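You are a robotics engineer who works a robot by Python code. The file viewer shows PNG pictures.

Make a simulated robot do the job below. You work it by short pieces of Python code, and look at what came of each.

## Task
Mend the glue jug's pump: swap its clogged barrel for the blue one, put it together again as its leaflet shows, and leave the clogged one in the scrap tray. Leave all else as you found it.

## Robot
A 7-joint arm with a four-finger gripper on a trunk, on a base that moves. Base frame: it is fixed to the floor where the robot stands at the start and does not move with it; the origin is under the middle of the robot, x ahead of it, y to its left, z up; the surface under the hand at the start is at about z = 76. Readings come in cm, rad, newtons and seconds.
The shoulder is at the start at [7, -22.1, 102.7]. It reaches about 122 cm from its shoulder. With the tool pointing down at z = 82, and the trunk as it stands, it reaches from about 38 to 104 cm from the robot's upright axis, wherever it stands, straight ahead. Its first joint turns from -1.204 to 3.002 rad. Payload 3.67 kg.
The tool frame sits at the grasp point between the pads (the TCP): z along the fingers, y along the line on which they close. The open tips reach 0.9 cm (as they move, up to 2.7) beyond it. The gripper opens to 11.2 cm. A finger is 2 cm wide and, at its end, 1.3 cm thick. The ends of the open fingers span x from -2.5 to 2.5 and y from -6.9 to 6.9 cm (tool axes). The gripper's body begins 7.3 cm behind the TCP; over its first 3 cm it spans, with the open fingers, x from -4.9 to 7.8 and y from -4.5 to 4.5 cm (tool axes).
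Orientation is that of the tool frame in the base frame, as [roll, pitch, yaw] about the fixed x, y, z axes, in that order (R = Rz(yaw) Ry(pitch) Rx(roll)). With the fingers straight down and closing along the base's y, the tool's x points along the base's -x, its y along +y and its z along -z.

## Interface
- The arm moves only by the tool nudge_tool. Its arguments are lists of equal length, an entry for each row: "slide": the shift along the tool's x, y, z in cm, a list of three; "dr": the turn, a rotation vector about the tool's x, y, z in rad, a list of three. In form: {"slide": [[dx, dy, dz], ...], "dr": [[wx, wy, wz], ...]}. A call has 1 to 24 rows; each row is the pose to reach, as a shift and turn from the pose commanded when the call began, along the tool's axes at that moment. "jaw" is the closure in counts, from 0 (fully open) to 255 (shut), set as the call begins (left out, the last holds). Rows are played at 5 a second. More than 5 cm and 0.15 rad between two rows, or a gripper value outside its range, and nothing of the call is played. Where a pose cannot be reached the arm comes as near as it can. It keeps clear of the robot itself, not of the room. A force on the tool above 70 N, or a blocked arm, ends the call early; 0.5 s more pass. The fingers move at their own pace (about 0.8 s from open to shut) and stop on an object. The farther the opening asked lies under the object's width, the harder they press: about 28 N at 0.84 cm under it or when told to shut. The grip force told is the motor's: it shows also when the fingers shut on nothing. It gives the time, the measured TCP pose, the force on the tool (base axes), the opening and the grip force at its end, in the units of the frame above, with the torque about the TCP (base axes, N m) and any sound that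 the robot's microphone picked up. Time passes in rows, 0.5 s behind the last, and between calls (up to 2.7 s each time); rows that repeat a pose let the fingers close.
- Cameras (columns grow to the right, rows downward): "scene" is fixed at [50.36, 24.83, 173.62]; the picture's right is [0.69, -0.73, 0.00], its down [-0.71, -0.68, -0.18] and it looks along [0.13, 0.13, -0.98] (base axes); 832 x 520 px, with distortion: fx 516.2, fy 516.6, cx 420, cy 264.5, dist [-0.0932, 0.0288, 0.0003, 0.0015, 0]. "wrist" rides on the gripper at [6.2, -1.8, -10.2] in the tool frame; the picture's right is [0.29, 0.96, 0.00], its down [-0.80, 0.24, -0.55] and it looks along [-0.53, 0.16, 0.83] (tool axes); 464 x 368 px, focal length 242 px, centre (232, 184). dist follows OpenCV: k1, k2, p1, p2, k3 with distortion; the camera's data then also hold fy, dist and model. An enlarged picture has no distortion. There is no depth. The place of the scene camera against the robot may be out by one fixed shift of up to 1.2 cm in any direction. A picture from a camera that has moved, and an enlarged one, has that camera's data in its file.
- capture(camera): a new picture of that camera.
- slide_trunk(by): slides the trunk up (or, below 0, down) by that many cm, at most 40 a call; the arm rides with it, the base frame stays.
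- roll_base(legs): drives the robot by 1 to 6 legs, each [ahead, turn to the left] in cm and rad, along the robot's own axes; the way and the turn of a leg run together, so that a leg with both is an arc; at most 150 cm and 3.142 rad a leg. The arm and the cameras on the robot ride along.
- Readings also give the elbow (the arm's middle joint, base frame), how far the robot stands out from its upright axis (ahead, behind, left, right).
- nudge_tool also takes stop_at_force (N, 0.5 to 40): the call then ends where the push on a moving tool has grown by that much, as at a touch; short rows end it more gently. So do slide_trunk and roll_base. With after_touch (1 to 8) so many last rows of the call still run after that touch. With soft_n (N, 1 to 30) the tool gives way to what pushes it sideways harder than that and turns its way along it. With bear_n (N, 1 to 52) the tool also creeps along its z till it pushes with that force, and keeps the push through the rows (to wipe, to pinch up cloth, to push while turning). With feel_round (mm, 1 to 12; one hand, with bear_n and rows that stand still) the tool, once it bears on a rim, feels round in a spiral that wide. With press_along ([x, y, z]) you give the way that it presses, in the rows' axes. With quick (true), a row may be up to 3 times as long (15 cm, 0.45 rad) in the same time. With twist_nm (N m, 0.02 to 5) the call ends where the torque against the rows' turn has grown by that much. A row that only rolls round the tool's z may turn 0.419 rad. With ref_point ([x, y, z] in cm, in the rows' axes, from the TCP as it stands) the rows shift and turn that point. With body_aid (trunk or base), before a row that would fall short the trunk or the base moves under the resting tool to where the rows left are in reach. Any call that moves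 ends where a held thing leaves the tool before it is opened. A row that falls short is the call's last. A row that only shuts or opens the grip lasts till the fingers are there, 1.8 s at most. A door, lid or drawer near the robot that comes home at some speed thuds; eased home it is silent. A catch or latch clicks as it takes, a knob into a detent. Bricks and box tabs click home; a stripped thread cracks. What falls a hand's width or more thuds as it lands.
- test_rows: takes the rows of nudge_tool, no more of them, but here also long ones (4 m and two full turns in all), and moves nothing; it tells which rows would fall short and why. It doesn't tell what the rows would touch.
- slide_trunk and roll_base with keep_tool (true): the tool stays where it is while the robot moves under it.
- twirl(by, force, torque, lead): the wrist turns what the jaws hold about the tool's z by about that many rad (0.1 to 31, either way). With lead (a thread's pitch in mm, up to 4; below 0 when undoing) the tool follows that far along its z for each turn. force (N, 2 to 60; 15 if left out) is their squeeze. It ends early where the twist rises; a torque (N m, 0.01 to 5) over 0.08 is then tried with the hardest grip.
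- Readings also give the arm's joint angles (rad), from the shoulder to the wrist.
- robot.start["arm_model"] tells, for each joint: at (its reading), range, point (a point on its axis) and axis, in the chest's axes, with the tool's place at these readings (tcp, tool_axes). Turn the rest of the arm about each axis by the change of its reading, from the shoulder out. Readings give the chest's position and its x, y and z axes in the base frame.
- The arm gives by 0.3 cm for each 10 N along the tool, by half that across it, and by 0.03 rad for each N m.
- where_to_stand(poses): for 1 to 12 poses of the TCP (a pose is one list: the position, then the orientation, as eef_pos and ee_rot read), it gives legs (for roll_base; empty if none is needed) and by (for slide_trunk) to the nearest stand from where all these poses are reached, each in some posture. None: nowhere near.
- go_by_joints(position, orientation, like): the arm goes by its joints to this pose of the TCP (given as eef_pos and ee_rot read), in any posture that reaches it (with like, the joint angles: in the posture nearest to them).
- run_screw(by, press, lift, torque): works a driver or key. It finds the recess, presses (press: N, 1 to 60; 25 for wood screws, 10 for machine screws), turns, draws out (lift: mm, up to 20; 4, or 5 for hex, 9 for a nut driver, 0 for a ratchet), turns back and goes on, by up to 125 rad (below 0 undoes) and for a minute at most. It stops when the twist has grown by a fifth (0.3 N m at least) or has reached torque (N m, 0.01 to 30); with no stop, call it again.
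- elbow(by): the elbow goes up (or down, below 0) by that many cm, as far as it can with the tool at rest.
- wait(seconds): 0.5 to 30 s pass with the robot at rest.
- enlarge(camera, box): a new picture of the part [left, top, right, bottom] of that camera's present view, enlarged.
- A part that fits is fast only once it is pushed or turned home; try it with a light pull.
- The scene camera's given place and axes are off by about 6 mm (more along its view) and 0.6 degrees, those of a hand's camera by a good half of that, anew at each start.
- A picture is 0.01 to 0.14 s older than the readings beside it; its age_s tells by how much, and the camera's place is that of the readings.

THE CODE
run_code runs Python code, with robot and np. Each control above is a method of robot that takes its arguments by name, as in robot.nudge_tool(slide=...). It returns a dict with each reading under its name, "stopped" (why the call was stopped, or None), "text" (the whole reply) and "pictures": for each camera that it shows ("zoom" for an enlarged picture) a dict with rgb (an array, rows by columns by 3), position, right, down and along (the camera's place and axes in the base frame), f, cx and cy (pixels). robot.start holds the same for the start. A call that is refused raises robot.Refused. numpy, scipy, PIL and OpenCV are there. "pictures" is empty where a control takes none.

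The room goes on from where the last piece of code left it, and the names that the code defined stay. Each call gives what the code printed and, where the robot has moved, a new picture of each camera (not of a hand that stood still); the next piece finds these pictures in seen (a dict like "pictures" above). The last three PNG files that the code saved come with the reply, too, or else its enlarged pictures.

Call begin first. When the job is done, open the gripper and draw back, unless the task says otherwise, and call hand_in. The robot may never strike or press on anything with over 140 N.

Request:
begin()

```text
The code runs in /workdir/runs/start0.
time_s: 0.0
eef_pos: [48.28, 23.82, 105.51]
ee_rot: [3.142, 0.0, 3.141]
contact_force: [0.7, -0.1, -0.7]
wrist_torque: [0.0, 0.03, 0.0]
width: 11.19
grasp_force: 0.1
joint angles: [2.126, 0.108, 1.562, 1.834, 2.117, 1.482, -1.442]
elbow: [51.32, -24.34, 129.97]
trunk travel left (down, up): [-47.5, 36.5]
robot x, y, heading: [0.14, -0.12, -0.001]
stands out: [59.9, 28.0, 31.7, 31.0]
chest position: [0.09, -0.08, 102.58]
chest axes: [[1.0, 0.0, -0.0002], [0.0, 1.0, 0.0001], [0.0002, -0.0001, 1.0]]
at 0 s; pictures: scene, wrist
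```

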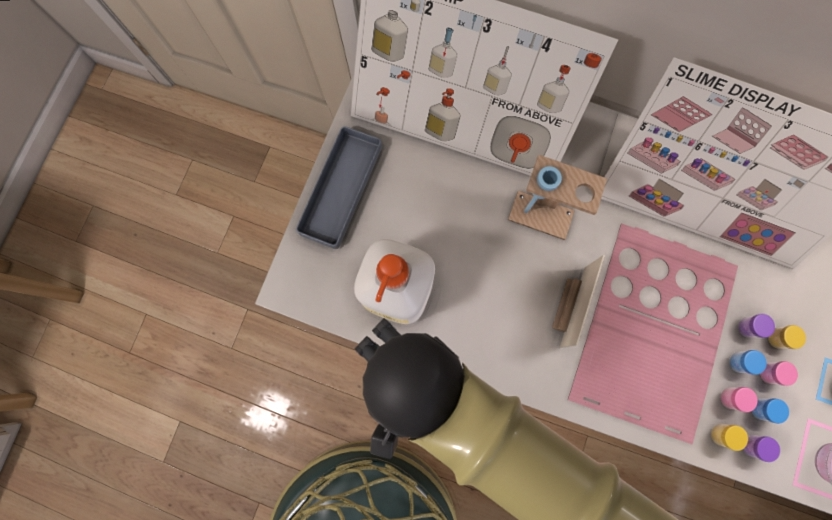

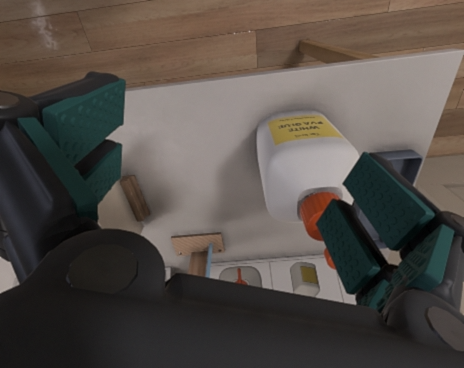

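```python
import os, json
from PIL import Image
print(os.getcwd())
print({k:v for k,v in robot.start.items() if k not in ('pictures','text')})
for c,p in robot.start['pictures'].items(): print(c,{k:v for k,v in p.items() if k!='rgb'})
r=robot.enlarge(camera='scene',box=[345,0,625,175])
print(r['text'])
r=robot.enlarge(camera='scene',box=[490,140,630,250])
r=robot.enlarge(camera='scene',box=[320,220,470,340])
```

```text
/workdir/runs/start0
{'stopped': None, 'time_s': 0.0, 'eef_pos': [48.28, 23.82, 105.51], 'ee_rot': [3.142, 0.0, 3.141], 'contact_force': [0.7, -0.1, -0.7], 'wrist_torque': [0.0, 0.03, 0.0], 'width': 11.19, 'grasp_force': 0.1, 'joint angles': [2.126, 0.108, 1.562, 1.834, 2.117, 1.482, -1.442], 'elbow': [51.32, -24.34, 129.97], 'trunk travel left (down, up)': [-47.5, 36.5], 'robot x, y, heading': [0.14, -0.12, -0.001], 'stands out': [59.9, 28.0, 31.7, 31.0], 'chest position': [0.09, -0.08, 102.58], 'chest axes': [[1.0, 0.0, -0.0002], [0.0, 1.0, 0.0001], [0.0002, -0.0001, 1.0]], 'arm_model': {'at': [2.12546, 0.10838, 1.56277, 1.83469, 2.11778, 1.48248, -1.44164], 'range': [[-1.15192, 2.96706], [-0.40143, 2.56563], [-2.56563, 2.56563], [0.03491, 2.51327], [-2.86234, 2.86234], [-2.00713, 2.00713], [-3.00197, 3.00197]], 'point': [[6.98, -13.6, 0.01], [6.98, -22.14, 0.01], [20.16, -23.82, 8.18], [51.27, -24.13, 27.43], [52.39, -8.39, 27.97], [48.23, 23.86, 25.09], [48.23, 23.86, 19.59]], 'axis': [[0.0, -1.0, 0.0001], [0.5268, -0.0001, -0.85], [0.845, -0.1082, 0.5237], [-0.526, 0.0081, 0.8504], [-0.1275, 0.9879, -0.0883], [-0.9918, -0.1281, -0.0007], [0.0007, 0.0, -1.0]], 'slides': [False, False, False, False, False, False, False], 'tcp': [48.24, 23.86, 2.94], 'tool_axes': [[-1.0, 0.0008, -0.0007], [0.0008, 1.0, 0.0], [0.0007, 0.0, -1.0]]}}
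scene {'position': array([ 50.36,  24.83, 173.62]), 'right': array([ 0.6882, -0.7256,  0.    ]), 'down': array([-0.7131, -0.6764, -0.1844]), 'along': array([ 0.1338,  0.1269, -0.9828]), 'f': 516.2, 'cx': 420.0, 'cy': 264.5, 'fy': 516.6, 'dist': array([-0.0932,  0.0288,  0.0003,  0.0015,  0.    ]), 'model': 'radial', 'age_s': 0.077}
wrist {'position': array([ 42.16,  21.98, 115.68]), 'right': array([-2.870e-01,  9.579e-01, -5.000e-04]), 'down': array([0.7974, 0.2392, 0.5541]), 'along': array([ 0.5309,  0.1586, -0.8325]), 'f': 242.4, 'cx': 232.0, 'cy': 184.0, 'age_s': 0.017}
2.81 times; it has an f, cx and cy of its own
at 0 s; pictures: 002_zoom.png, 003_zoom.png, 004_zoom.png
```

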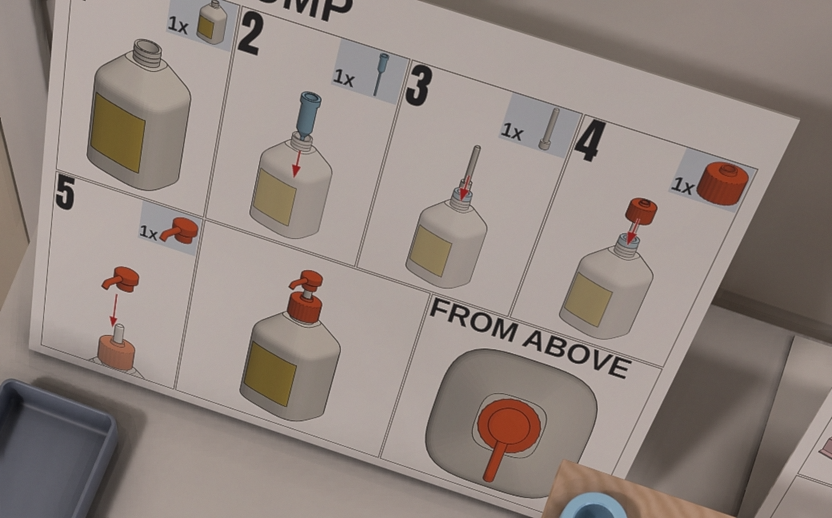

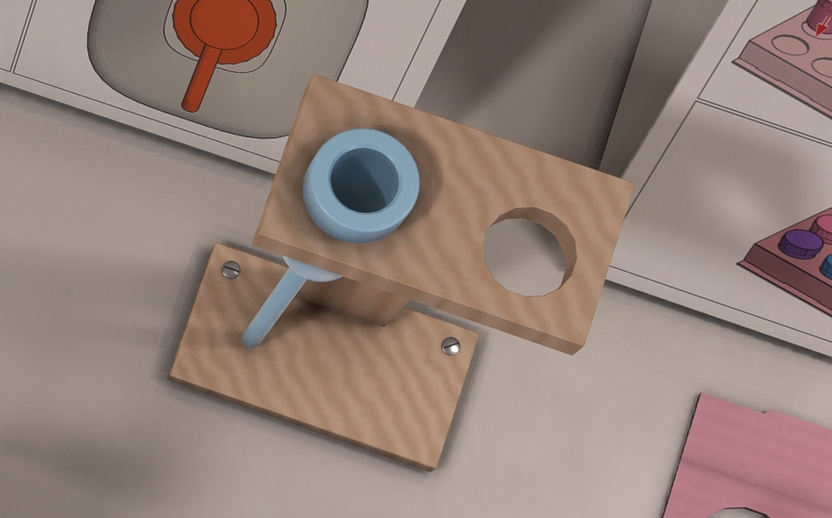

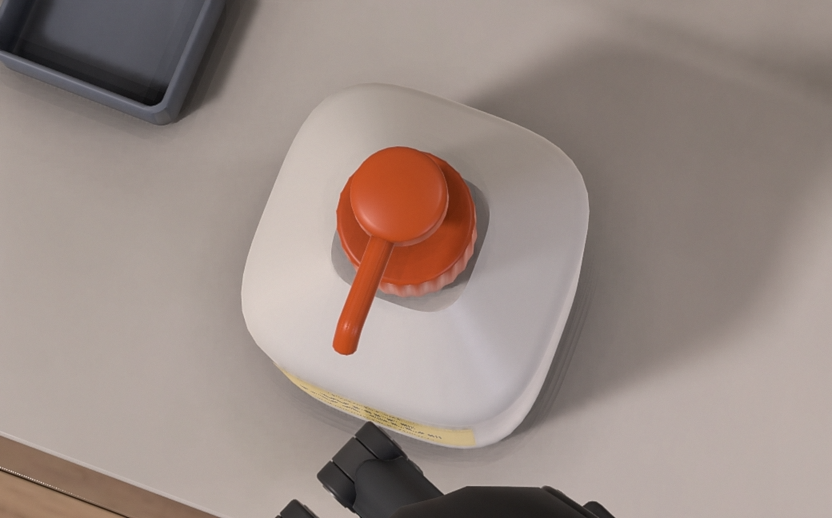

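```python
r=robot.enlarge(camera='scene',box=[415,0,545,100])
r=robot.enlarge(camera='scene',box=[510,30,620,125])
r=robot.enlarge(camera='scene',box=[345,55,485,150])
```

```text
at 0 s; pictures: 005_zoom.png, 006_zoom.png, 007_zoom.png
```

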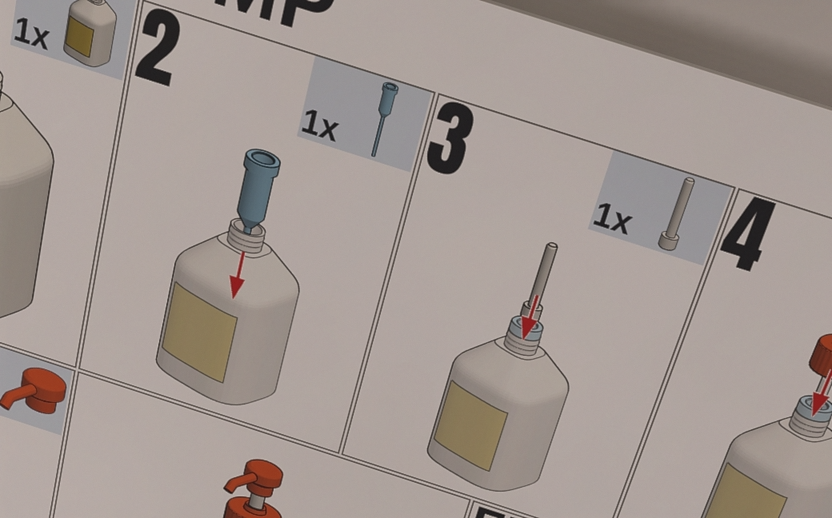

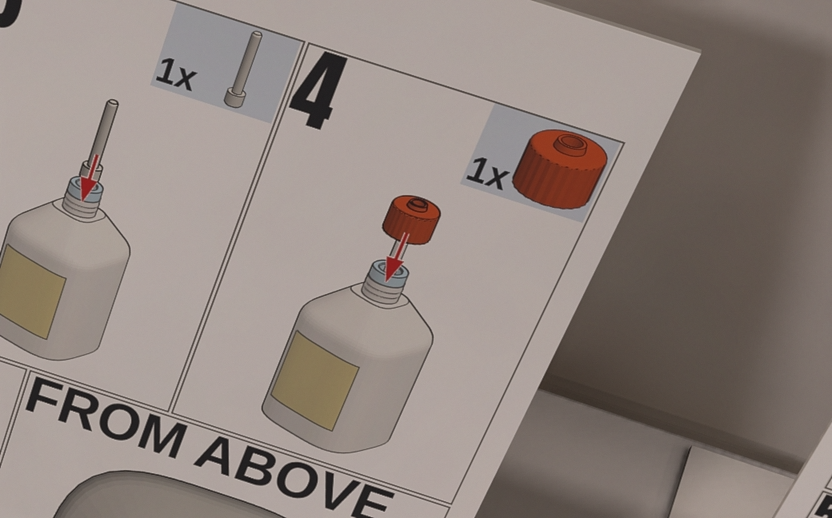

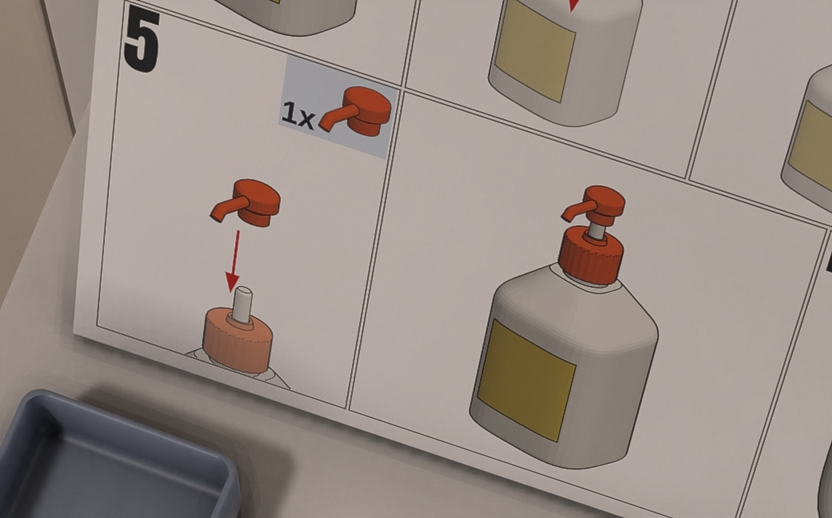

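```python
import cv2
from scipy.spatial.transform import Rotation as Rot
np.set_printoptions(precision=3,suppress=True,linewidth=150)
def ray(p,u,v):
    if 'dist' in p and p.get('dist') is not None and np.any(np.array(p['dist'])!=0):
        K=np.array([[p['f'],0,p['cx']],[0,p.get('fy',p['f']),p['cy']],[0,0,1]])
        x,y=cv2.undistortPoints(np.array([[[u,v]]],float),K,np.array(p['dist'],float))[0,0]
    else:
        x=(u-p['cx'])/p['f']; y=(v-p['cy'])/p.get('fy',p['f'])
    d=np.array(p['right'])*x+np.array(p['down'])*y+np.array(p['along'])
    return np.array(p['position'],float),d/np.linalg.norm(d)
def onz(p,u,v,z):
    o,d=ray(p,u,v); return o+d*(z-o[2])/d[2]
def proj(p,X):
    X=np.atleast_2d(X)-np.array(p['position'])
    c=np.stack([X@p['right'],X@p['down'],X@p['along']],1)
    K=np.array([[p['f'],0,p['cx']],[0,p.get('fy',p['f']),p['cy']],[0,0,1]])
    d=np.array(p['dist'],float) if p.get('dist') is not None else np.zeros(5)
    return cv2.projectPoints(c,np.zeros(3),np.zeros(3),K,d)[0][:,0]
def tri(rays):
    A=np.zeros((3,3));b=np.zeros(3)
    for o,d in rays:
        M=np.eye(3)-np.outer(d,d);A+=M;b+=M@o
    X=np.linalg.solve(A,b)
    return X,[float(np.linalg.norm((np.eye(3)-np.outer(d,d))@(X-o))) for o,d in rays]
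S0=robot.start['pictures']['scene'];W0=robot.start['pictures']['wrist']
for n,(u,v,z) in dict(corner=(257,303,76),edge2=(830,510,76),edgeL=(350,95,76),tray1=(345,127,79),tray2=(385,136,79),tray3=(338,248,79),tray4=(298,233,79),
   standb1=(509,220,77),standb2=(568,238,77),standb3=(577,211,77),standb4=(519,193,77),head=(392,265,100),blue=(550,177,98),hole=(585,193,96),
   card1=(562,346,76),card2=(602,257,85),leafL=(350,117,76),leafR=(560,176,76),pink1=(570,399,76),pink2=(621,224,76)).items():
    print(n,onz(S0,u,v,z))
print(tri([ray(S0,509,220),ray(W0,224,233)]),tri([ray(S0,568,238),ray(W0,171,237)]))
print(tri([ray(S0,257,303),ray(W0,462,50)]))
r=robot.enlarge(camera='wrist',box=[230,90,400,270])
r=robot.enlarge(camera='scene',box=[520,230,660,360])
```

```text
corner [36.682 54.965 76.   ]
edge2 [ 82.48  -50.219  76.   ]
edgeL [79.605 72.641 76.   ]
tray1 [73.107 66.915 79.   ]
tray2 [77.163 59.769 79.   ]
tray3 [54.91 50.42 79.  ]
tray4 [51.707 58.048 79.   ]
standb1 [81.777 30.817 77.   ]
standb2 [87.018 20.11  77.   ]
standb3 [92.41  22.332 77.   ]
standb4 [87.257 33.028 77.   ]
head [ 57.532  37.234 100.   ]
blue [84.551 29.466 98.   ]
hole [87.317 23.801 96.   ]
card1 [70.728  7.291 76.   ]
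card2 [85.563 13.843 85.   ]
leafL [76.097 69.085 76.   ]
leafR [96.068 29.492 76.   ]
pink1 [64.384 -0.239 76.   ]
pink2 [96.932 14.196 76.   ]
(array([82.45 , 31.493, 74.468]), [0.5403223844046791, 0.5403223844046716]) (array([88.377, 20.061, 73.409]), [0.12637084320873881, 0.1263708432087365])
(array([36.12 , 55.23 , 75.142]), [0.43858337147485116, 0.4385833714748575])
at 0 s; pictures: 008_zoom.png, 009_zoom.png
```

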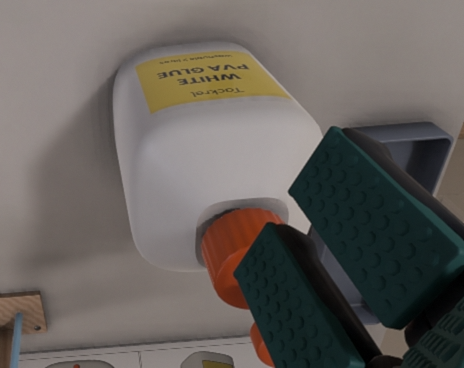

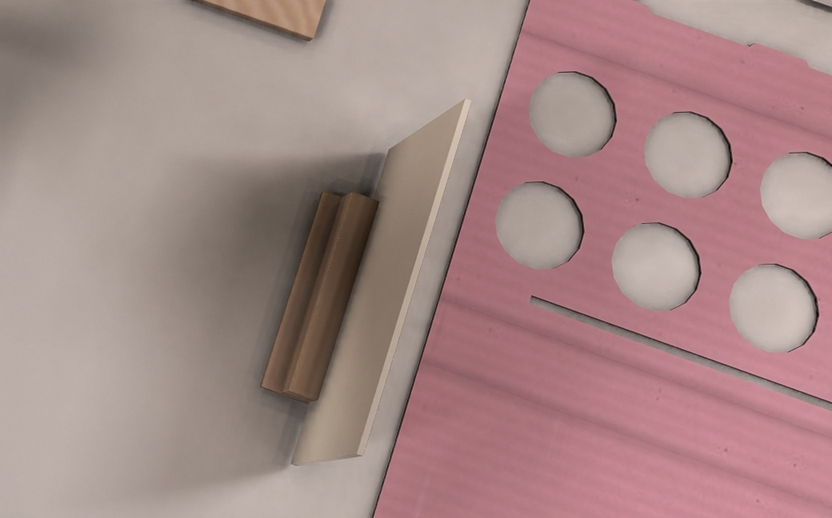

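```python
ST={'last':robot.start}
def upd(r):
    if 'eef_pos' in r: ST['last']=r
    return r
def pose():
    r=ST['last']; return np.array(r['eef_pos'],float),Rot.from_euler('xyz',r['ee_rot'])
def Rdown(yaw_deg,pitch_deg=0):
    # fingers down; yaw 0: tool x along -x base. pitch>0: fingers lean away from robot (along the yaw direction)
    R0=Rot.from_matrix(np.array([[-1,0,0],[0,1,0],[0,0,-1]],float))
    return Rot.from_euler('z',yaw_deg,degrees=True)*Rot.from_euler('y',-pitch_deg,degrees=True)*R0
def brief(r):
    s=f"t={r.get('time_s')} pos={r.get('eef_pos')} rot={r.get('ee_rot')} F={r.get('contact_force')} T={r.get('wrist_torque')} w={r.get('width')} g={r.get('grasp_force')} stop={r.get('stopped')}"
    known=('time_s','eef_pos','ee_rot','contact_force','wrist_torque','width','grasp_force','joint angles','elbow','trunk travel','robot x','stands out','chest ','at ')
    extra=[l for l in r['text'].split('\n') if not l.startswith(known)]
    print(s,'J=',r.get('joint angles'),*(['\n   ']+extra if extra else []))
def rows_to(P,R=None,step=3.0,astep=0.12,n=None):
    p,Rc=pose()
    if R is None: R=Rc
    d=Rc.inv().apply(np.array(P,float)-p); w=(Rc.inv()*R).as_rotvec()
    if n is None: n=max(1,int(np.ceil(max(np.linalg.norm(d)/step,np.linalg.norm(w)/astep))))
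    return [list(map(float,d*(i+1)/n)) for i in range(n)],[list(map(float,w*(i+1)/n)) for i in range(n)]
def move(P,R=None,step=3.0,astep=0.12,quiet=False,**kw):
    if R is None: R=pose()[1]
    for k in range(6):
        s,w=rows_to(P,R,step,astep)
        part=len(s)>24
        r=upd(robot.nudge_tool(slide=s[:24],dr=w[:24],**kw))
        if r['stopped'] or not part: break
    if not quiet: brief(r)
    return r
def test(P,R=None):
    s,w=rows_to(P,R,n=12); r=robot.test_rows(slide=s,dr=w); print(r['text']); return r
def jaw(j,n=1,quiet=False):
    r=upd(robot.nudge_tool(slide=[[0,0,0]]*n,dr=[[0,0,0]]*n,jaw=int(j)))
    if not quiet: brief(r)
    return r
def cap(c): return robot.capture(camera=c)['pictures'][c]
def zoom(c,box): return robot.enlarge(camera=c,box=[int(b) for b in box])['pictures']['zoom']
def save(p,name,scale=1):
    im=Image.fromarray(np.array(p['rgb'] if isinstance(p,dict) else p,dtype=np.uint8))
    if scale!=1: im=im.resize((int(im.width*scale),int(im.height*scale)),Image.LANCZOS)
    im.save(name)
TA=23.5
r=move([48.3,23.8,116],Rdown(0))
test([46,30,116],Rdown(TA))
r=move([46,30,116],Rdown(TA))
```

```text
t=1.3 pos=[48.15, 23.53, 116.15] rot=[3.142, 0.0, 3.141] F=[-0.7, 0.2, -0.7] T=[-0.01, 0.0, -0.03] w=11.19 g=0.1 stop=None J= [2.208, 0.112, 1.653, 1.714, 2.22, 1.616, -1.497] 
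    joints allow a turn about the tool's z of: [5.061, -1.571]
every row is in reach
t=2.6 pos=[46.05, 30.17, 116.02] rot=[3.14, 0.003, -2.726] F=[0.4, -0.3, 0.6] T=[0.02, 0.02, 0.01] w=11.19 g=0.1 stop=None J= [2.157, -0.021, 1.726, 1.621, 2.162, 1.658, -1.84] 
    joints allow a turn about the tool's z of: [5.236, -1.222]
at 3 s; pictures: scene, wrist
```

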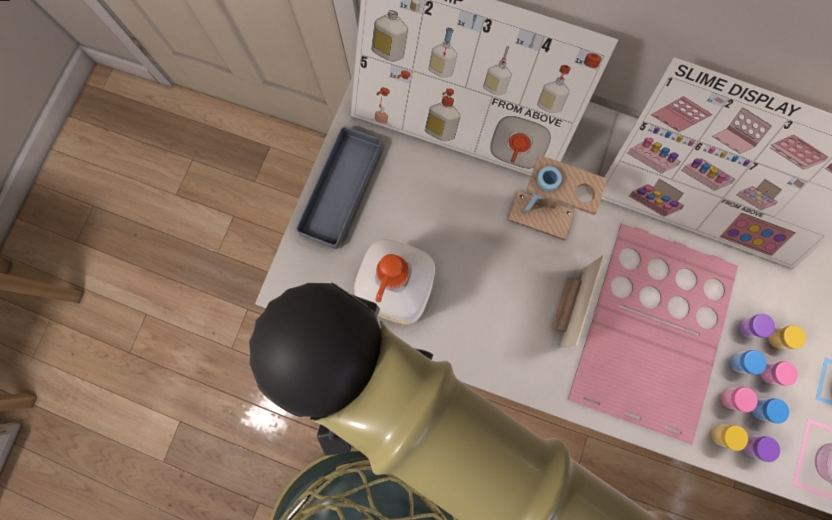

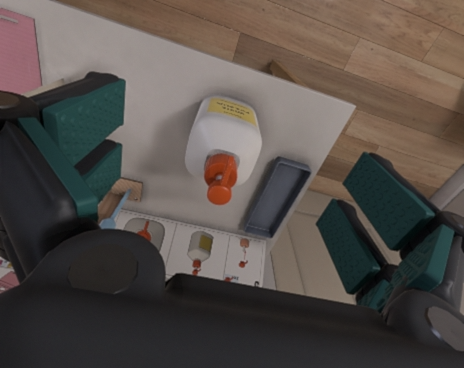

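```python
W1=seen['wrist']
Z1=zoom('wrist',[180,140,270,215])
ZS_jug=zoom('scene',[350,235,440,315])
ea=np.array([np.cos(np.radians(TA)),np.sin(np.radians(TA)),0]); eb=np.array([-ea[1],ea[0],0]); ez=np.array([0,0,1.])
print(tri([ray(S0,392,266),ray(W1,219,195)]))
test([45,31,106],Rdown(TA,50))
test([45,31,102],Rdown(TA,50))
test([48,31,104],Rdown(35,55))
```

```text
(array([57.427, 37.358, 99.366]), [0.13367596211032126, 0.13367596211031266])
every row is in reach
every row is in reach
every row is in reach
at 3 s; pictures: scene, wrist, 014_zoom.png, 015_zoom.png
```

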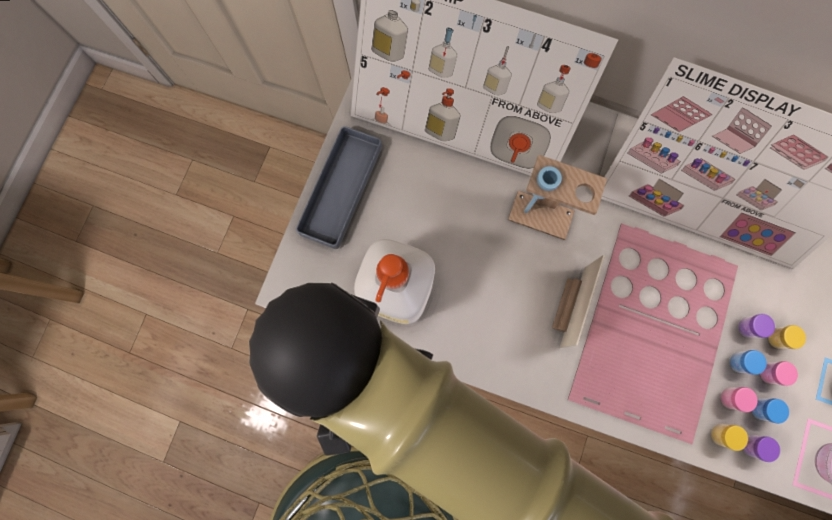

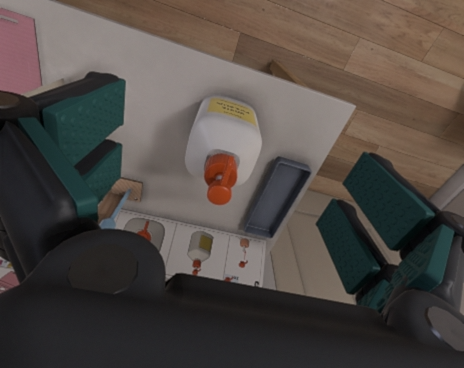

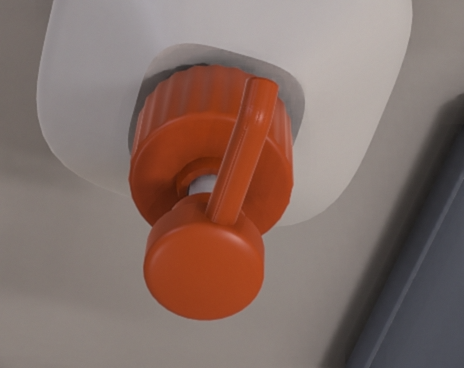

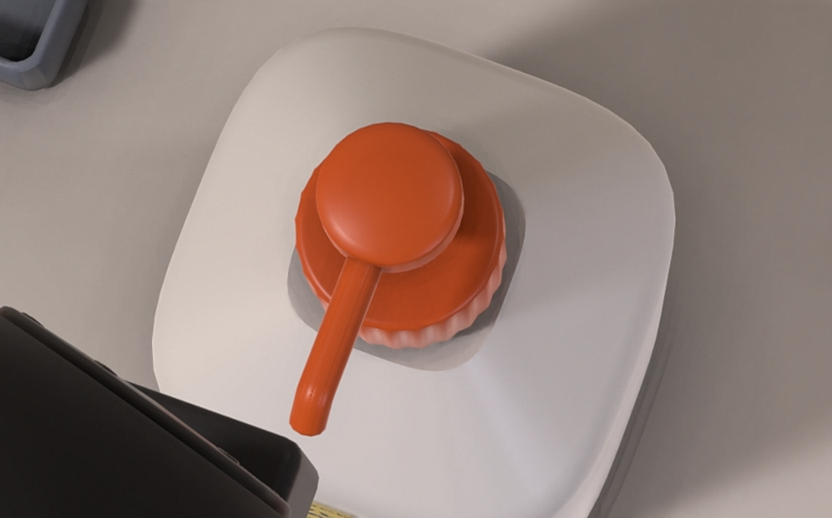

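```python
r=move([46,31,110],Rdown(TA,52))
r=move([46,31,100],Rdown(TA,52))
W2=cap('wrist')
print(proj(W2,[[57.4,37.3,99.4],[57.4,37.3,76]]))
save(np.array(W2['rgb'])[::-1,::-1],'a.png',2)
```

```text
t=4.7 pos=[46.14, 31.09, 109.98] rot=[-3.139, 0.905, -2.734] F=[0.2, 0.2, -0.9] T=[0.0, 0.0, 0.0] w=11.19 g=0.1 stop=None J= [2.353, 0.012, 1.541, 2.108, 1.323, 1.314, -1.286] 
    joints allow a turn about the tool's z of: [4.538, -1.745]
t=6.1 pos=[45.77, 30.81, 100.07] rot=[3.14, 0.911, -2.734] F=[0.5, 0.3, -0.6] T=[0.0, -0.05, -0.01] w=11.19 g=0.1 stop=None J= [2.285, -0.063, 1.424, 2.189, 1.155, 1.306, -1.105] 
    joints allow a turn about the tool's z of: [4.538, -2.094]
[[222.433 185.013]
 [269.732 -15.555]]
at 6 s; pictures: scene, wrist, a.png
```

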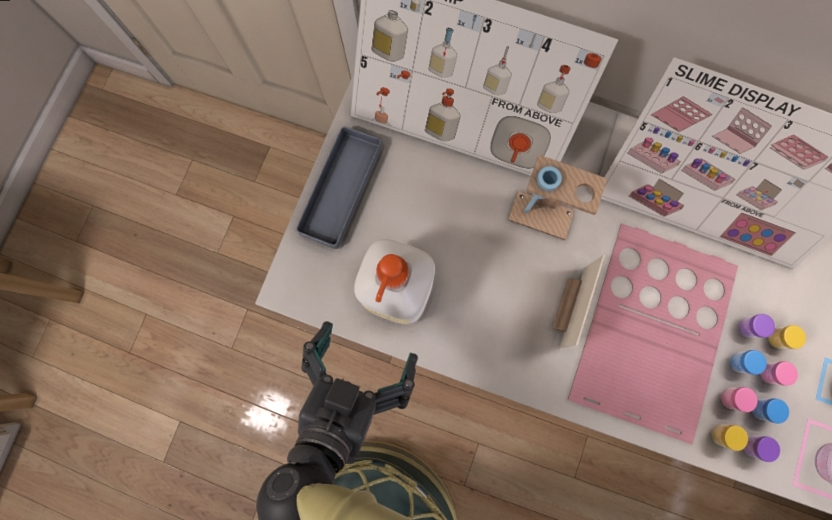

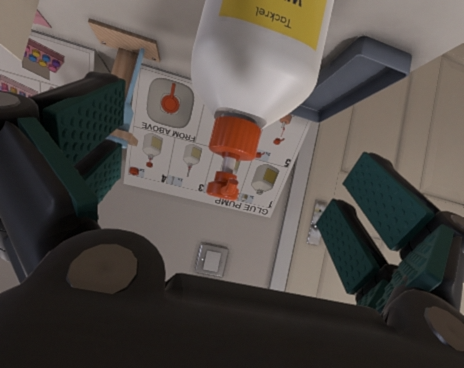

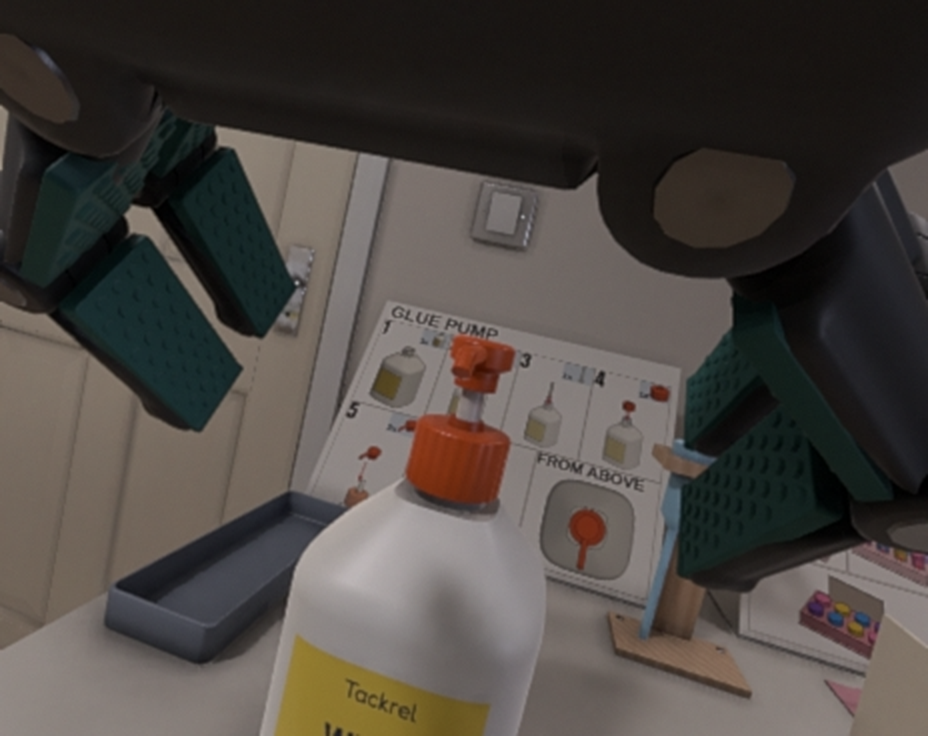

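```python
def plane_view(p,C,u,v,ur,vr,ppc=50,grid=1.0,name=None,lab_u0=0,lab_v0=0,gain=1.0):
    # resample picture p on the plane C+a*u+b*v ; a to the right, b upward
    a=np.arange(ur[0],ur[1],1/ppc); b=np.arange(vr[1],vr[0],-1/ppc)
    A,B=np.meshgrid(a,b)
    X=np.array(C,float)+A[...,None]*np.array(u)+B[...,None]*np.array(v)
    Y=X.reshape(-1,3)-np.array(p['position'])
    x=(Y@p['right'])/(Y@p['along']); y=(Y@p['down'])/(Y@p['along'])
    if p.get('dist') is not None:
        k1,k2,p1,p2,k3=p['dist']; r2=x*x+y*y; f=1+k1*r2+k2*r2**2+k3*r2**3
        x,y=x*f+2*p1*x*y+p2*(r2+2*x*x),y*f+p1*(r2+2*y*y)+2*p2*x*y
    mx=(x*p['f']+p['cx']).reshape(A.shape).astype(np.float32); my=(y*p.get('fy',p['f'])+p['cy']).reshape(A.shape).astype(np.float32)
    im=cv2.remap(np.array(p['rgb'],np.uint8),mx,my,cv2.INTER_CUBIC)
    im=np.clip(im*gain,0,255).astype(np.uint8)
    if grid:
        ov=im.copy()
        for g in np.arange(np.ceil((ur[0]+lab_u0)/grid)*grid,ur[1]+lab_u0,grid):
            c=int(round((g-lab_u0-ur[0])*ppc)); cv2.line(ov,(c,0),(c,im.shape[0]),(0,255,255),1)
            cv2.putText(im,f'{g:g}',(c+2,12),cv2.FONT_HERSHEY_SIMPLEX,0.4,(255,255,0),1);cv2.putText(ov,f'{g:g}',(c+2,12),cv2.FONT_HERSHEY_SIMPLEX,0.4,(255,255,0),1)
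        for g in np.arange(np.ceil((vr[0]+lab_v0)/grid)*grid,vr[1]+lab_v0,grid):
            c=int(round((vr[1]-(g-lab_v0))*ppc)); cv2.line(ov,(0,c),(im.shape[1],c),(0,255,255),1)
            cv2.putText(im,f'{g:g}',(2,c-2),cv2.FONT_HERSHEY_SIMPLEX,0.4,(255,255,0),1);cv2.putText(ov,f'{g:g}',(2,c-2),cv2.FONT_HERSHEY_SIMPLEX,0.4,(255,255,0),1)
        im=cv2.addWeighted(im,0.7,ov,0.3,0)
    if name: Image.fromarray(im).save(name)
    return im
def side(p,xy,w,z0,z1,ppc=60,name=None,grid=1.0,gain=1.3):
    d=np.array([xy[0],xy[1],0])-np.array([p['position'][0],p['position'][1],0]); d/=np.linalg.norm(d)
    u=np.array([d[1],-d[0],0])
    print('side: dir',d,'right',u,'cam',p['position'])
    return plane_view(p,[xy[0],xy[1],0],u,ez,(-w,w),(z0,z1),ppc,grid,name,gain=gain)
def top(p,xy,z,w,ppc=60,name=None,grid=1.0,gain=1.3):
    # x to the right, y up
    return plane_view(p,[xy[0],xy[1],z],[1,0,0],[0,1,0],(-w,w),(-w,w),ppc,grid,name,lab_u0=xy[0],lab_v0=xy[1],gain=gain)
def zoom_at(c,X,half,p=None):
    p=p or cap(c); u,v=proj(p,X)[0]; H,W=p['rgb'].shape[:2]
    hw=half*W/H
    l=min(max(0,u-hw),W-2*hw); t=min(max(0,v-half),H-2*half)
    return zoom(c,[l,t,l+2*hw,t+2*half])
Z2=zoom('wrist',[165,100,295,205])
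print({k:v for k,v in Z2.items() if k!='rgb'})
im=side(Z2,[57.4,37.3],4.5,90,101.5,70,'a.png')
```

```text
{'position': array([ 35.61,  24.49, 101.36]), 'right': array([-0.542,  0.81 , -0.225]), 'down': array([-0.048,  0.238,  0.97 ]), 'along': array([ 0.839,  0.537, -0.09 ]), 'f': 849.4, 'cx': 239.0, 'cy': 294.4, 'age_s': 0.018}
side: dir [0.862 0.507 0.   ] right [ 0.507 -0.862  0.   ] cam [ 35.61  24.49 101.36]
at 6 s; pictures: a.png
```

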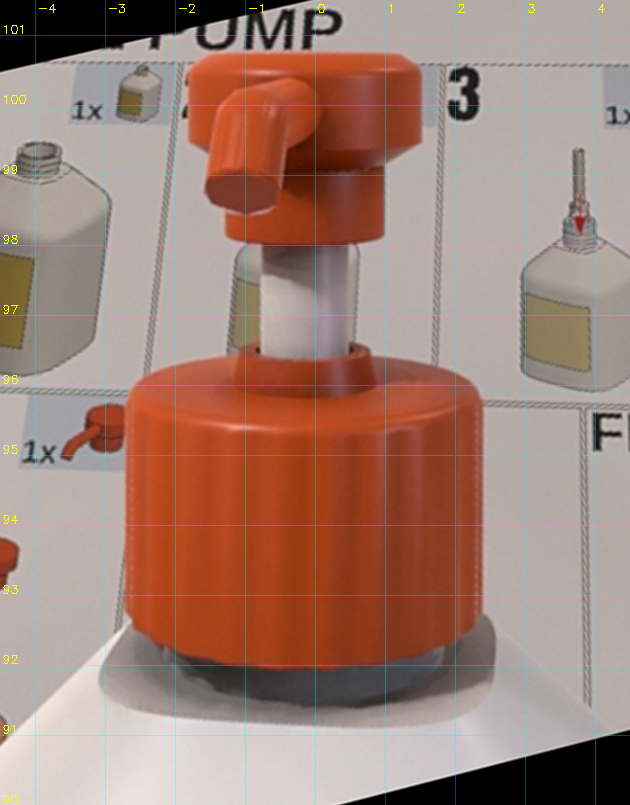

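```python
VIEWS={}
def view(name,**z):
    r=robot.capture(camera='wrist'); p=r['pictures']['wrist']
    VIEWS[name]=dict(p=p,pose=pose()); return p
VIEWS['2']=dict(p=W2,pose=pose())
ZL2=zoom('wrist',[110,70,290,215])
r=move([50,22,104],Rdown(TA,52))
r=move([64,19,101],Rdown(TA,52))
W3=view('3')
save(np.array(W3['rgb'])[::-1,::-1],'a.png',2)
Z3=zoom_at('wrist',[85,28,87],85,W3)
im=side(Z3,[84.5,29.5],8,74,102,32,'b.png')
```

```text
t=7.3 pos=[49.87, 21.88, 103.75] rot=[-3.14, 0.905, -2.732] F=[-0.2, 0.3, 0.2] T=[0.0, 0.03, 0.0] w=11.19 g=0.1 stop=None J= [2.309, 0.169, 1.401, 2.286, 1.176, 1.241, -1.236] 
    joints allow a turn about the tool's z of: [4.712, -2.094]
t=8.8 pos=[64.06, 19.68, 100.77] rot=[-3.14, 0.905, -2.732] F=[0.4, 0.8, 0.7] T=[0.03, -0.02, -0.01] w=11.19 g=0.0 stop=None J= [2.19, 0.264, 1.26, 2.122, 1.045, 1.094, -1.429] 
    joints allow a turn about the tool's z of: [5.411, -2.443]
side: dir [0.884 0.468 0.   ] right [ 0.468 -0.884  0.   ] cam [ 53.8   13.25 102.27]
at 9 s; pictures: scene, wrist, a.png, b.png
```

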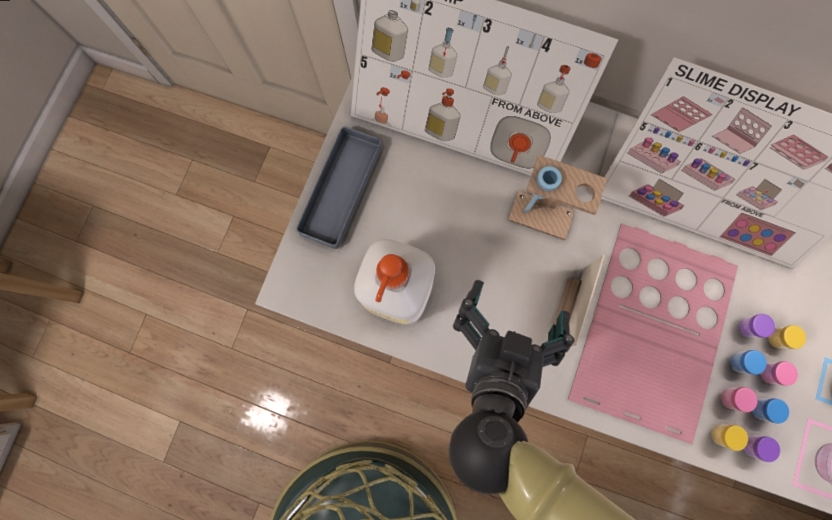

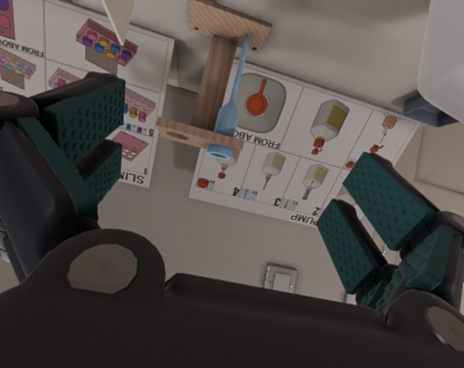

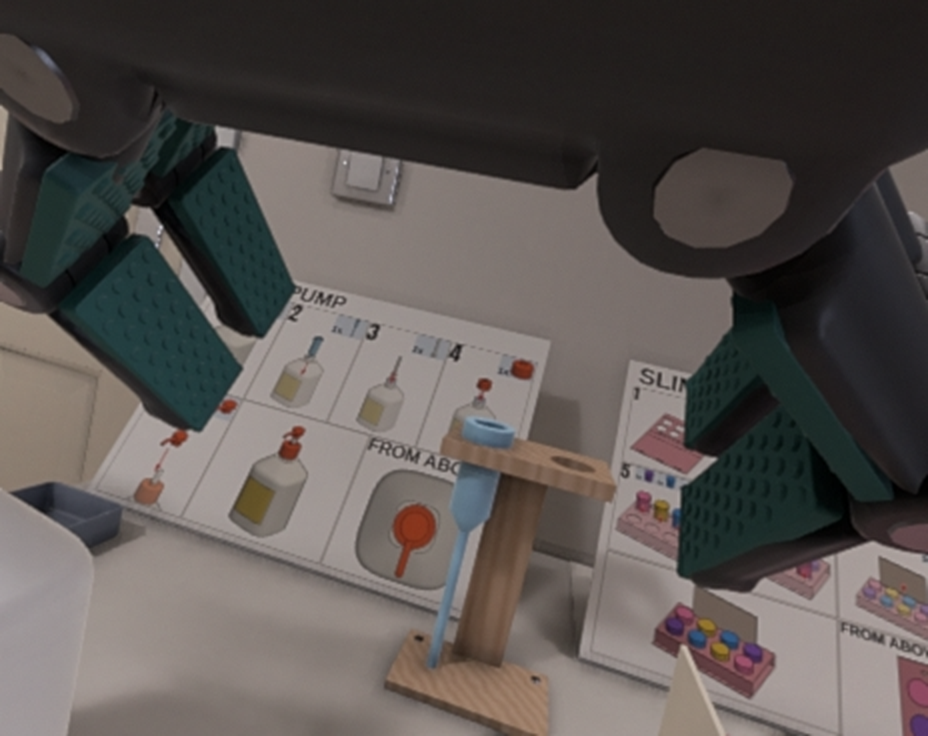

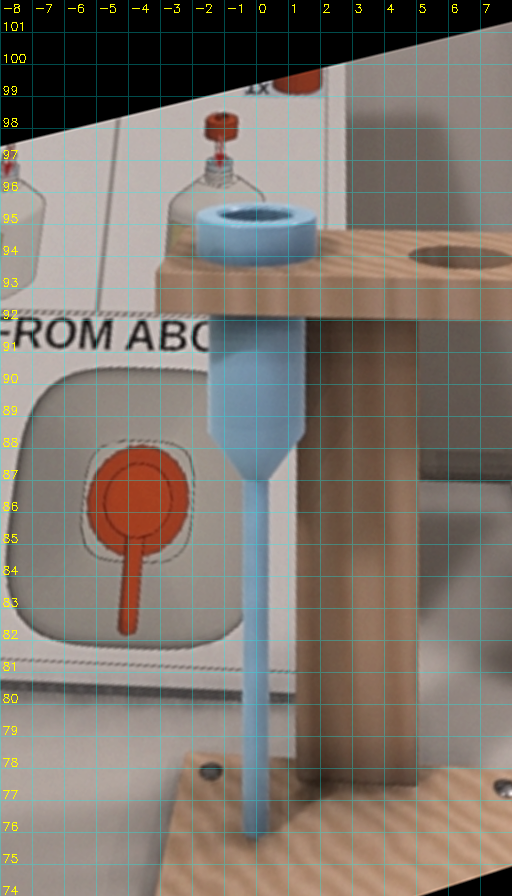

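```python
r=upd(robot.wait(seconds=1)); brief(r)
r=upd(robot.wait(seconds=1)); brief(r)
r=robot.capture(camera='wrist'); print(r['text']); print(r.keys()); print({k:v for k,v in r['pictures']['wrist'].items() if k!='rgb'})
print({k:v for k,v in W3.items() if k!='rgb'})
for i in range(3):
    r=jaw(0)
```

```text
t=9.8 pos=[64.08, 19.66, 100.75] rot=[-3.14, 0.903, -2.734] F=[-0.8, 0.5, 0.8] T=[0.02, 0.02, 0.02] w=11.19 g=0.0 stop=None J= [2.192, 0.264, 1.26, 2.124, 1.044, 1.094, -1.428] 
    mean force: [0.06, 0.13, -0.03]
t=10.8 pos=[64.08, 19.66, 100.75] rot=[-3.14, 0.903, -2.734] F=[1.1, -0.6, 0.9] T=[-0.02, 0.0, 0.0] w=11.19 g=0.2 stop=None J= [2.192, 0.264, 1.26, 2.124, 1.044, 1.094, -1.428] 
    mean force: [0.03, -0.01, 0.21]
taken
dict_keys(['stopped', 'text', 'taken', 'pictures'])
{'position': array([ 53.82,  13.24, 102.25]), 'right': array([-0.542,  0.809, -0.228]), 'down': array([-0.044,  0.243,  0.969]), 'along': array([ 0.839,  0.536, -0.096]), 'f': 242.4, 'cx': 232.0, 'cy': 184.0, 'age_s': 0.04}
{'position': array([ 53.8 ,  13.25, 102.27]), 'right': array([-0.543,  0.808, -0.228]), 'down': array([-0.044,  0.243,  0.969]), 'along': array([ 0.839,  0.536, -0.097]), 'f': 242.4, 'cx': 232.0, 'cy': 184.0, 'age_s': 0.038}
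t=11.1 pos=[64.08, 19.66, 100.75] rot=[-3.14, 0.903, -2.734] F=[-0.2, -0.4, -0.4] T=[-0.01, -0.02, -0.02] w=11.19 g=0.0 stop=None J= [2.192, 0.264, 1.26, 2.124, 1.044, 1.094, -1.428] 
    mean force: [0.14, 0.19, -0.22] joints allow a turn about the tool's z of: [5.411, -2.443]
t=11.4 pos=[64.08, 19.66, 100.75] rot=[-3.14, 0.903, -2.734] F=[0.1, -0.5, 0.3] T=[-0.01, 0.03, 0.0] w=11.19 g=0.1 stop=None J= [2.192, 0.264, 1.26, 2.124, 1.044, 1.094, -1.428] 
    mean force: [-0.28, -0.11, 0.13] joints allow a turn about the tool's z of: [5.411, -2.443]
t=11.7 pos=[64.08, 19.66, 100.75] rot=[-3.14, 0.903, -2.734] F=[0.2, 0.9, 0.4] T=[0.02, 0.0, 0.03] w=11.19 g=0.0 stop=None J= [2.192, 0.264, 1.26, 2.124, 1.044, 1.094, -1.428] 
    mean force: [0.15, 0.47, 0.2] joints allow a turn about the tool's z of: [5.411, -2.443]
at 12 s; pictures: scene, wrist
```

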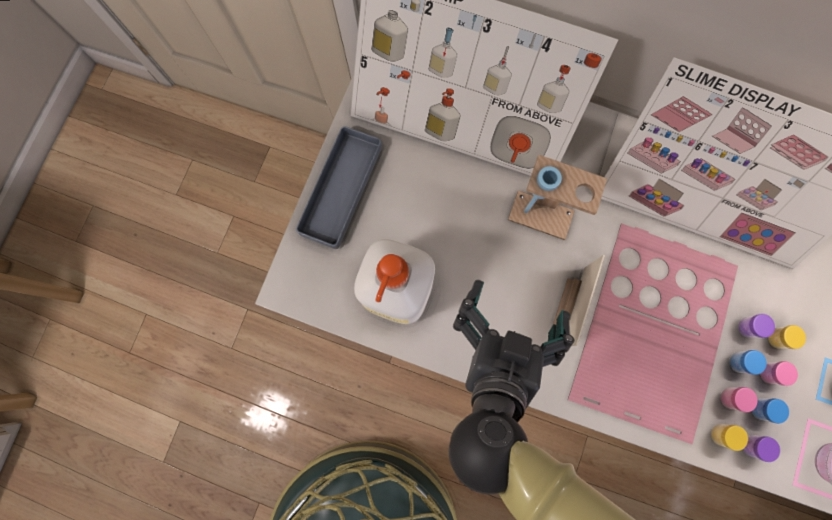

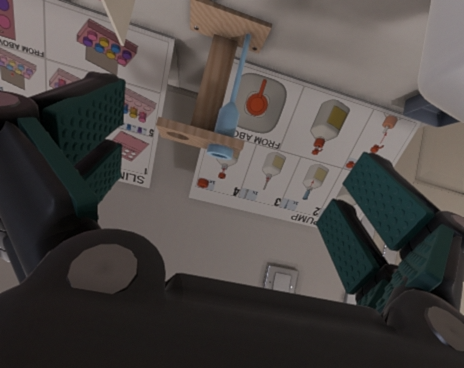

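```python
def goto(P,R=None,tol=0.05,atol=0.003,it=4,step=3.0,astep=0.12,quiet=False,**kw):
    if R is None: R=pose()[1]
    r=move(P,R,step,astep,quiet=True,**kw)
    for k in range(it):
        if r['stopped']: break
        p,Rc=pose()
        if np.linalg.norm(p-np.array(P))<tol and np.linalg.norm((Rc.inv()*R).as_rotvec())<atol: break
        s,w=rows_to(P,R)
        r=upd(robot.nudge_tool(slide=s+[s[-1]],dr=w+[w[-1]],**kw))
    if not quiet: brief(r)
    return r
CAL=[]
def calview():
    upd(robot.wait(seconds=0.5))
    p=cap('wrist'); tiles=[]
    for (l,t) in [(120,0),(235,0),(120,92),(235,92),(120,184),(235,184),(0,0),(340,0)]:
        tiles.append(zoom('wrist',[l,t,l+124,t+98]))
    CAL.append(dict(p=p,tiles=tiles,pose=pose()))
calview()
for P,y,pt in [([66,22,112],TA,35),([68,30,116],-10,20),([70,18,116],60,15),([72,28,114],TA,0)]:
    test(P,Rdown(y,pt))
    r=goto(P,Rdown(y,pt)); 
    calview()
Image.fromarray(np.vstack([np.hstack([c['p']['rgb'] for c in CAL[1:3]]),np.hstack([c['p']['rgb'] for c in CAL[3:5]])])).save('a.png')
```

```text
every row is in reach
t=15.8 pos=[65.91, 21.92, 112.13] rot=[3.134, 0.613, -2.73] F=[-0.2, 0.2, -0.2] T=[0.01, -0.03, -0.01] w=11.19 g=0.2 stop=None J= [2.269, 0.23, 1.388, 1.822, 1.653, 1.155, -1.911] 
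    joints allow a turn about the tool's z of: [5.585, -1.047]
every row is in reach
t=20.0 pos=[68.0, 30.22, 116.18] rot=[-3.133, 0.348, 2.981] F=[0.6, 0.0, -0.4] T=[-0.05, -0.03, -0.03] w=11.19 g=0.0 stop=None J= [2.292, -0.082, 1.374, 1.33, 1.979, 1.515, -1.639] 
    joints allow a turn about the tool's z of: [3.491, -1.396]
every row is in reach
t=25.5 pos=[70.05, 17.93, 116.01] rot=[-3.136, 0.266, -2.097] F=[-0.2, -0.9, 0.2] T=[0.0, 0.0, -0.01] w=11.19 g=0.0 stop=None J= [2.075, 0.251, 1.599, 1.513, 1.981, 1.489, -2.878] 
    joints allow a turn about the tool's z of: [6.283, -0.175]
every row is in reach
t=30.2 pos=[72.0, 28.02, 113.97] rot=[3.138, -0.002, -2.73] F=[0.5, -0.2, 0.2] T=[-0.02, 0.02, -0.01] w=11.19 g=0.1 stop=None J= [2.108, -0.068, 1.471, 1.117, 2.117, 1.684, -2.361] 
    joints allow a turn about the tool's z of: [3.84, -0.698]
at 31 s; pictures: scene, wrist, a.png
```

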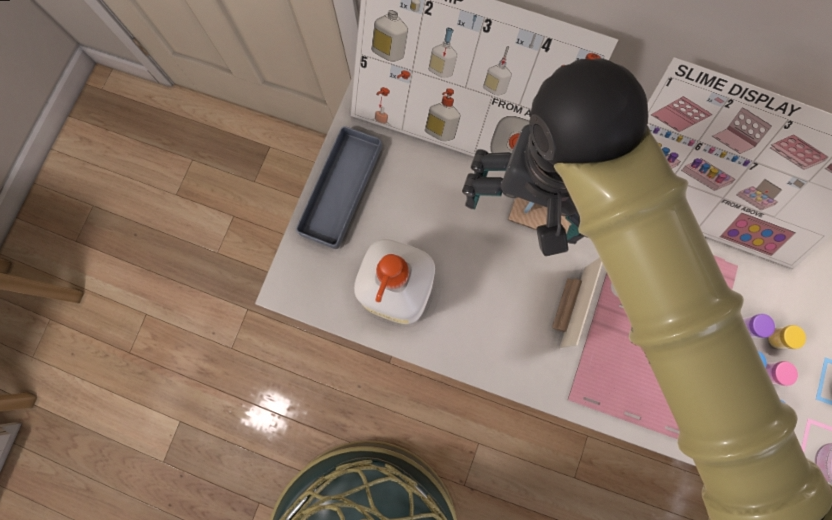

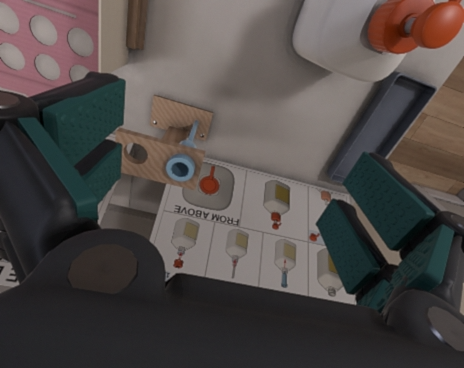

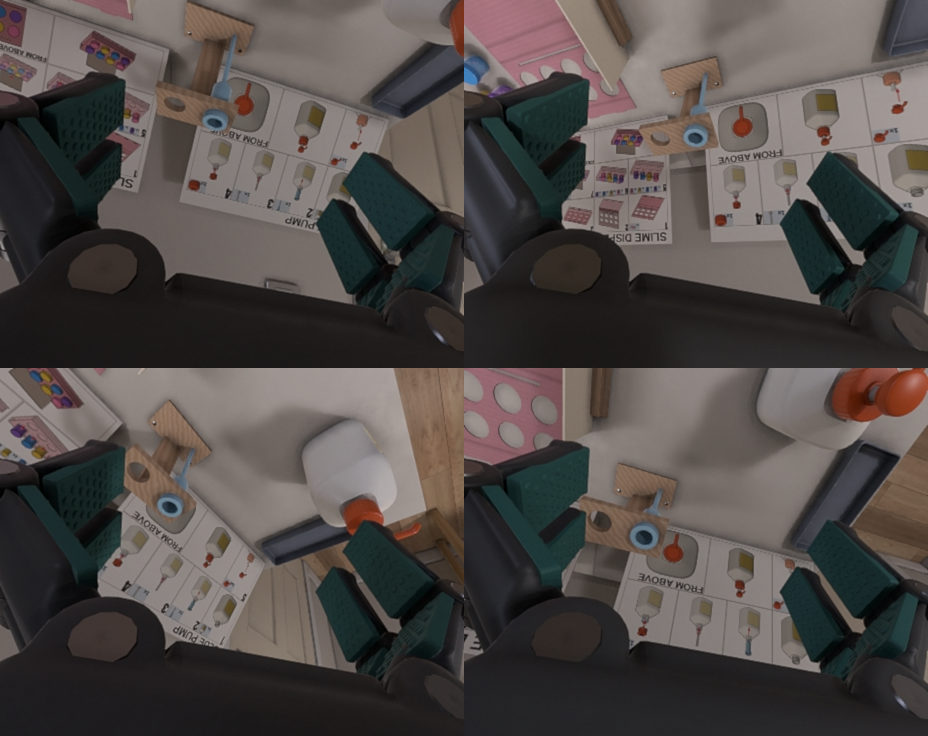

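```python
for P,y,pt in [([80,36,112],-35,0),([62,46,114],-40,5),([54,34,112],TA,0),([54,26,112],70,10)]:
    test(P,Rdown(y,pt))
    r=goto(P,Rdown(y,pt),it=1); 
    calview()
Image.fromarray(np.vstack([np.hstack([c['p']['rgb'] for c in CAL[5:7]]),np.hstack([c['p']['rgb'] for c in CAL[7:9]])])).save('a.png')
```

```text
every row is in reach
t=33.7 pos=[79.97, 35.98, 112.11] rot=[3.135, -0.005, 2.53] F=[-0.3, 1.2, 1.0] T=[-0.03, 0.03, -0.04] w=11.19 g=0.1 stop=None J= [2.061, -0.38, 1.311, 0.541, 2.185, 1.737, -1.616] 
    joints allow a turn about the tool's z of: [1.396, -1.396]
would fall short: row 12 (row 12: joint 2 at its end (1 is at the shoulder); short by 1.7 cm and 0.017 rad; the last pose is in reach with the trunk moved by 5.0 cm; with body_aid the robot looks for a place from which the rows are in reach)
t=37.0 pos=[63.87, 45.19, 113.94] rot=[3.141, 0.075, 2.456] F=[1.0, 0.3, 0.8] T=[0.02, 0.0, 0.01] w=11.19 g=0.1 stop=None J= [2.065, -0.408, 1.653, 0.848, 1.925, 1.806, -1.152] 
    out of reach, approached as far as the arm can: row 2 (row 2: the arm would meet the robot's body; short by 2.0 cm and 0.0 rad) joints allow a turn about the tool's z of: [0.0, -1.745]
every row is in reach
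t=40.7 pos=[54.03, 34.01, 111.67] rot=[3.14, 0.0, -2.736] F=[0.1, -0.9, -0.2] T=[-0.03, 0.03, 0.05] w=11.19 g=0.0 stop=None J= [1.986, -0.106, 1.759, 1.454, 1.97, 1.747, -1.911] 
    joints allow a turn about the tool's z of: [5.411, -1.047]
every row is in reach
t=43.8 pos=[54.1, 25.98, 111.98] rot=[3.141, 0.178, -1.923] F=[-0.2, -0.1, 0.2] T=[0.01, 0.01, -0.01] w=11.19 g=0.1 stop=None J= [1.878, 0.093, 1.883, 1.717, 1.85, 1.689, -2.653] 
    joints allow a turn about the tool's z of: [6.283, -0.349]
at 44 s; pictures: scene, wrist, a.png
```

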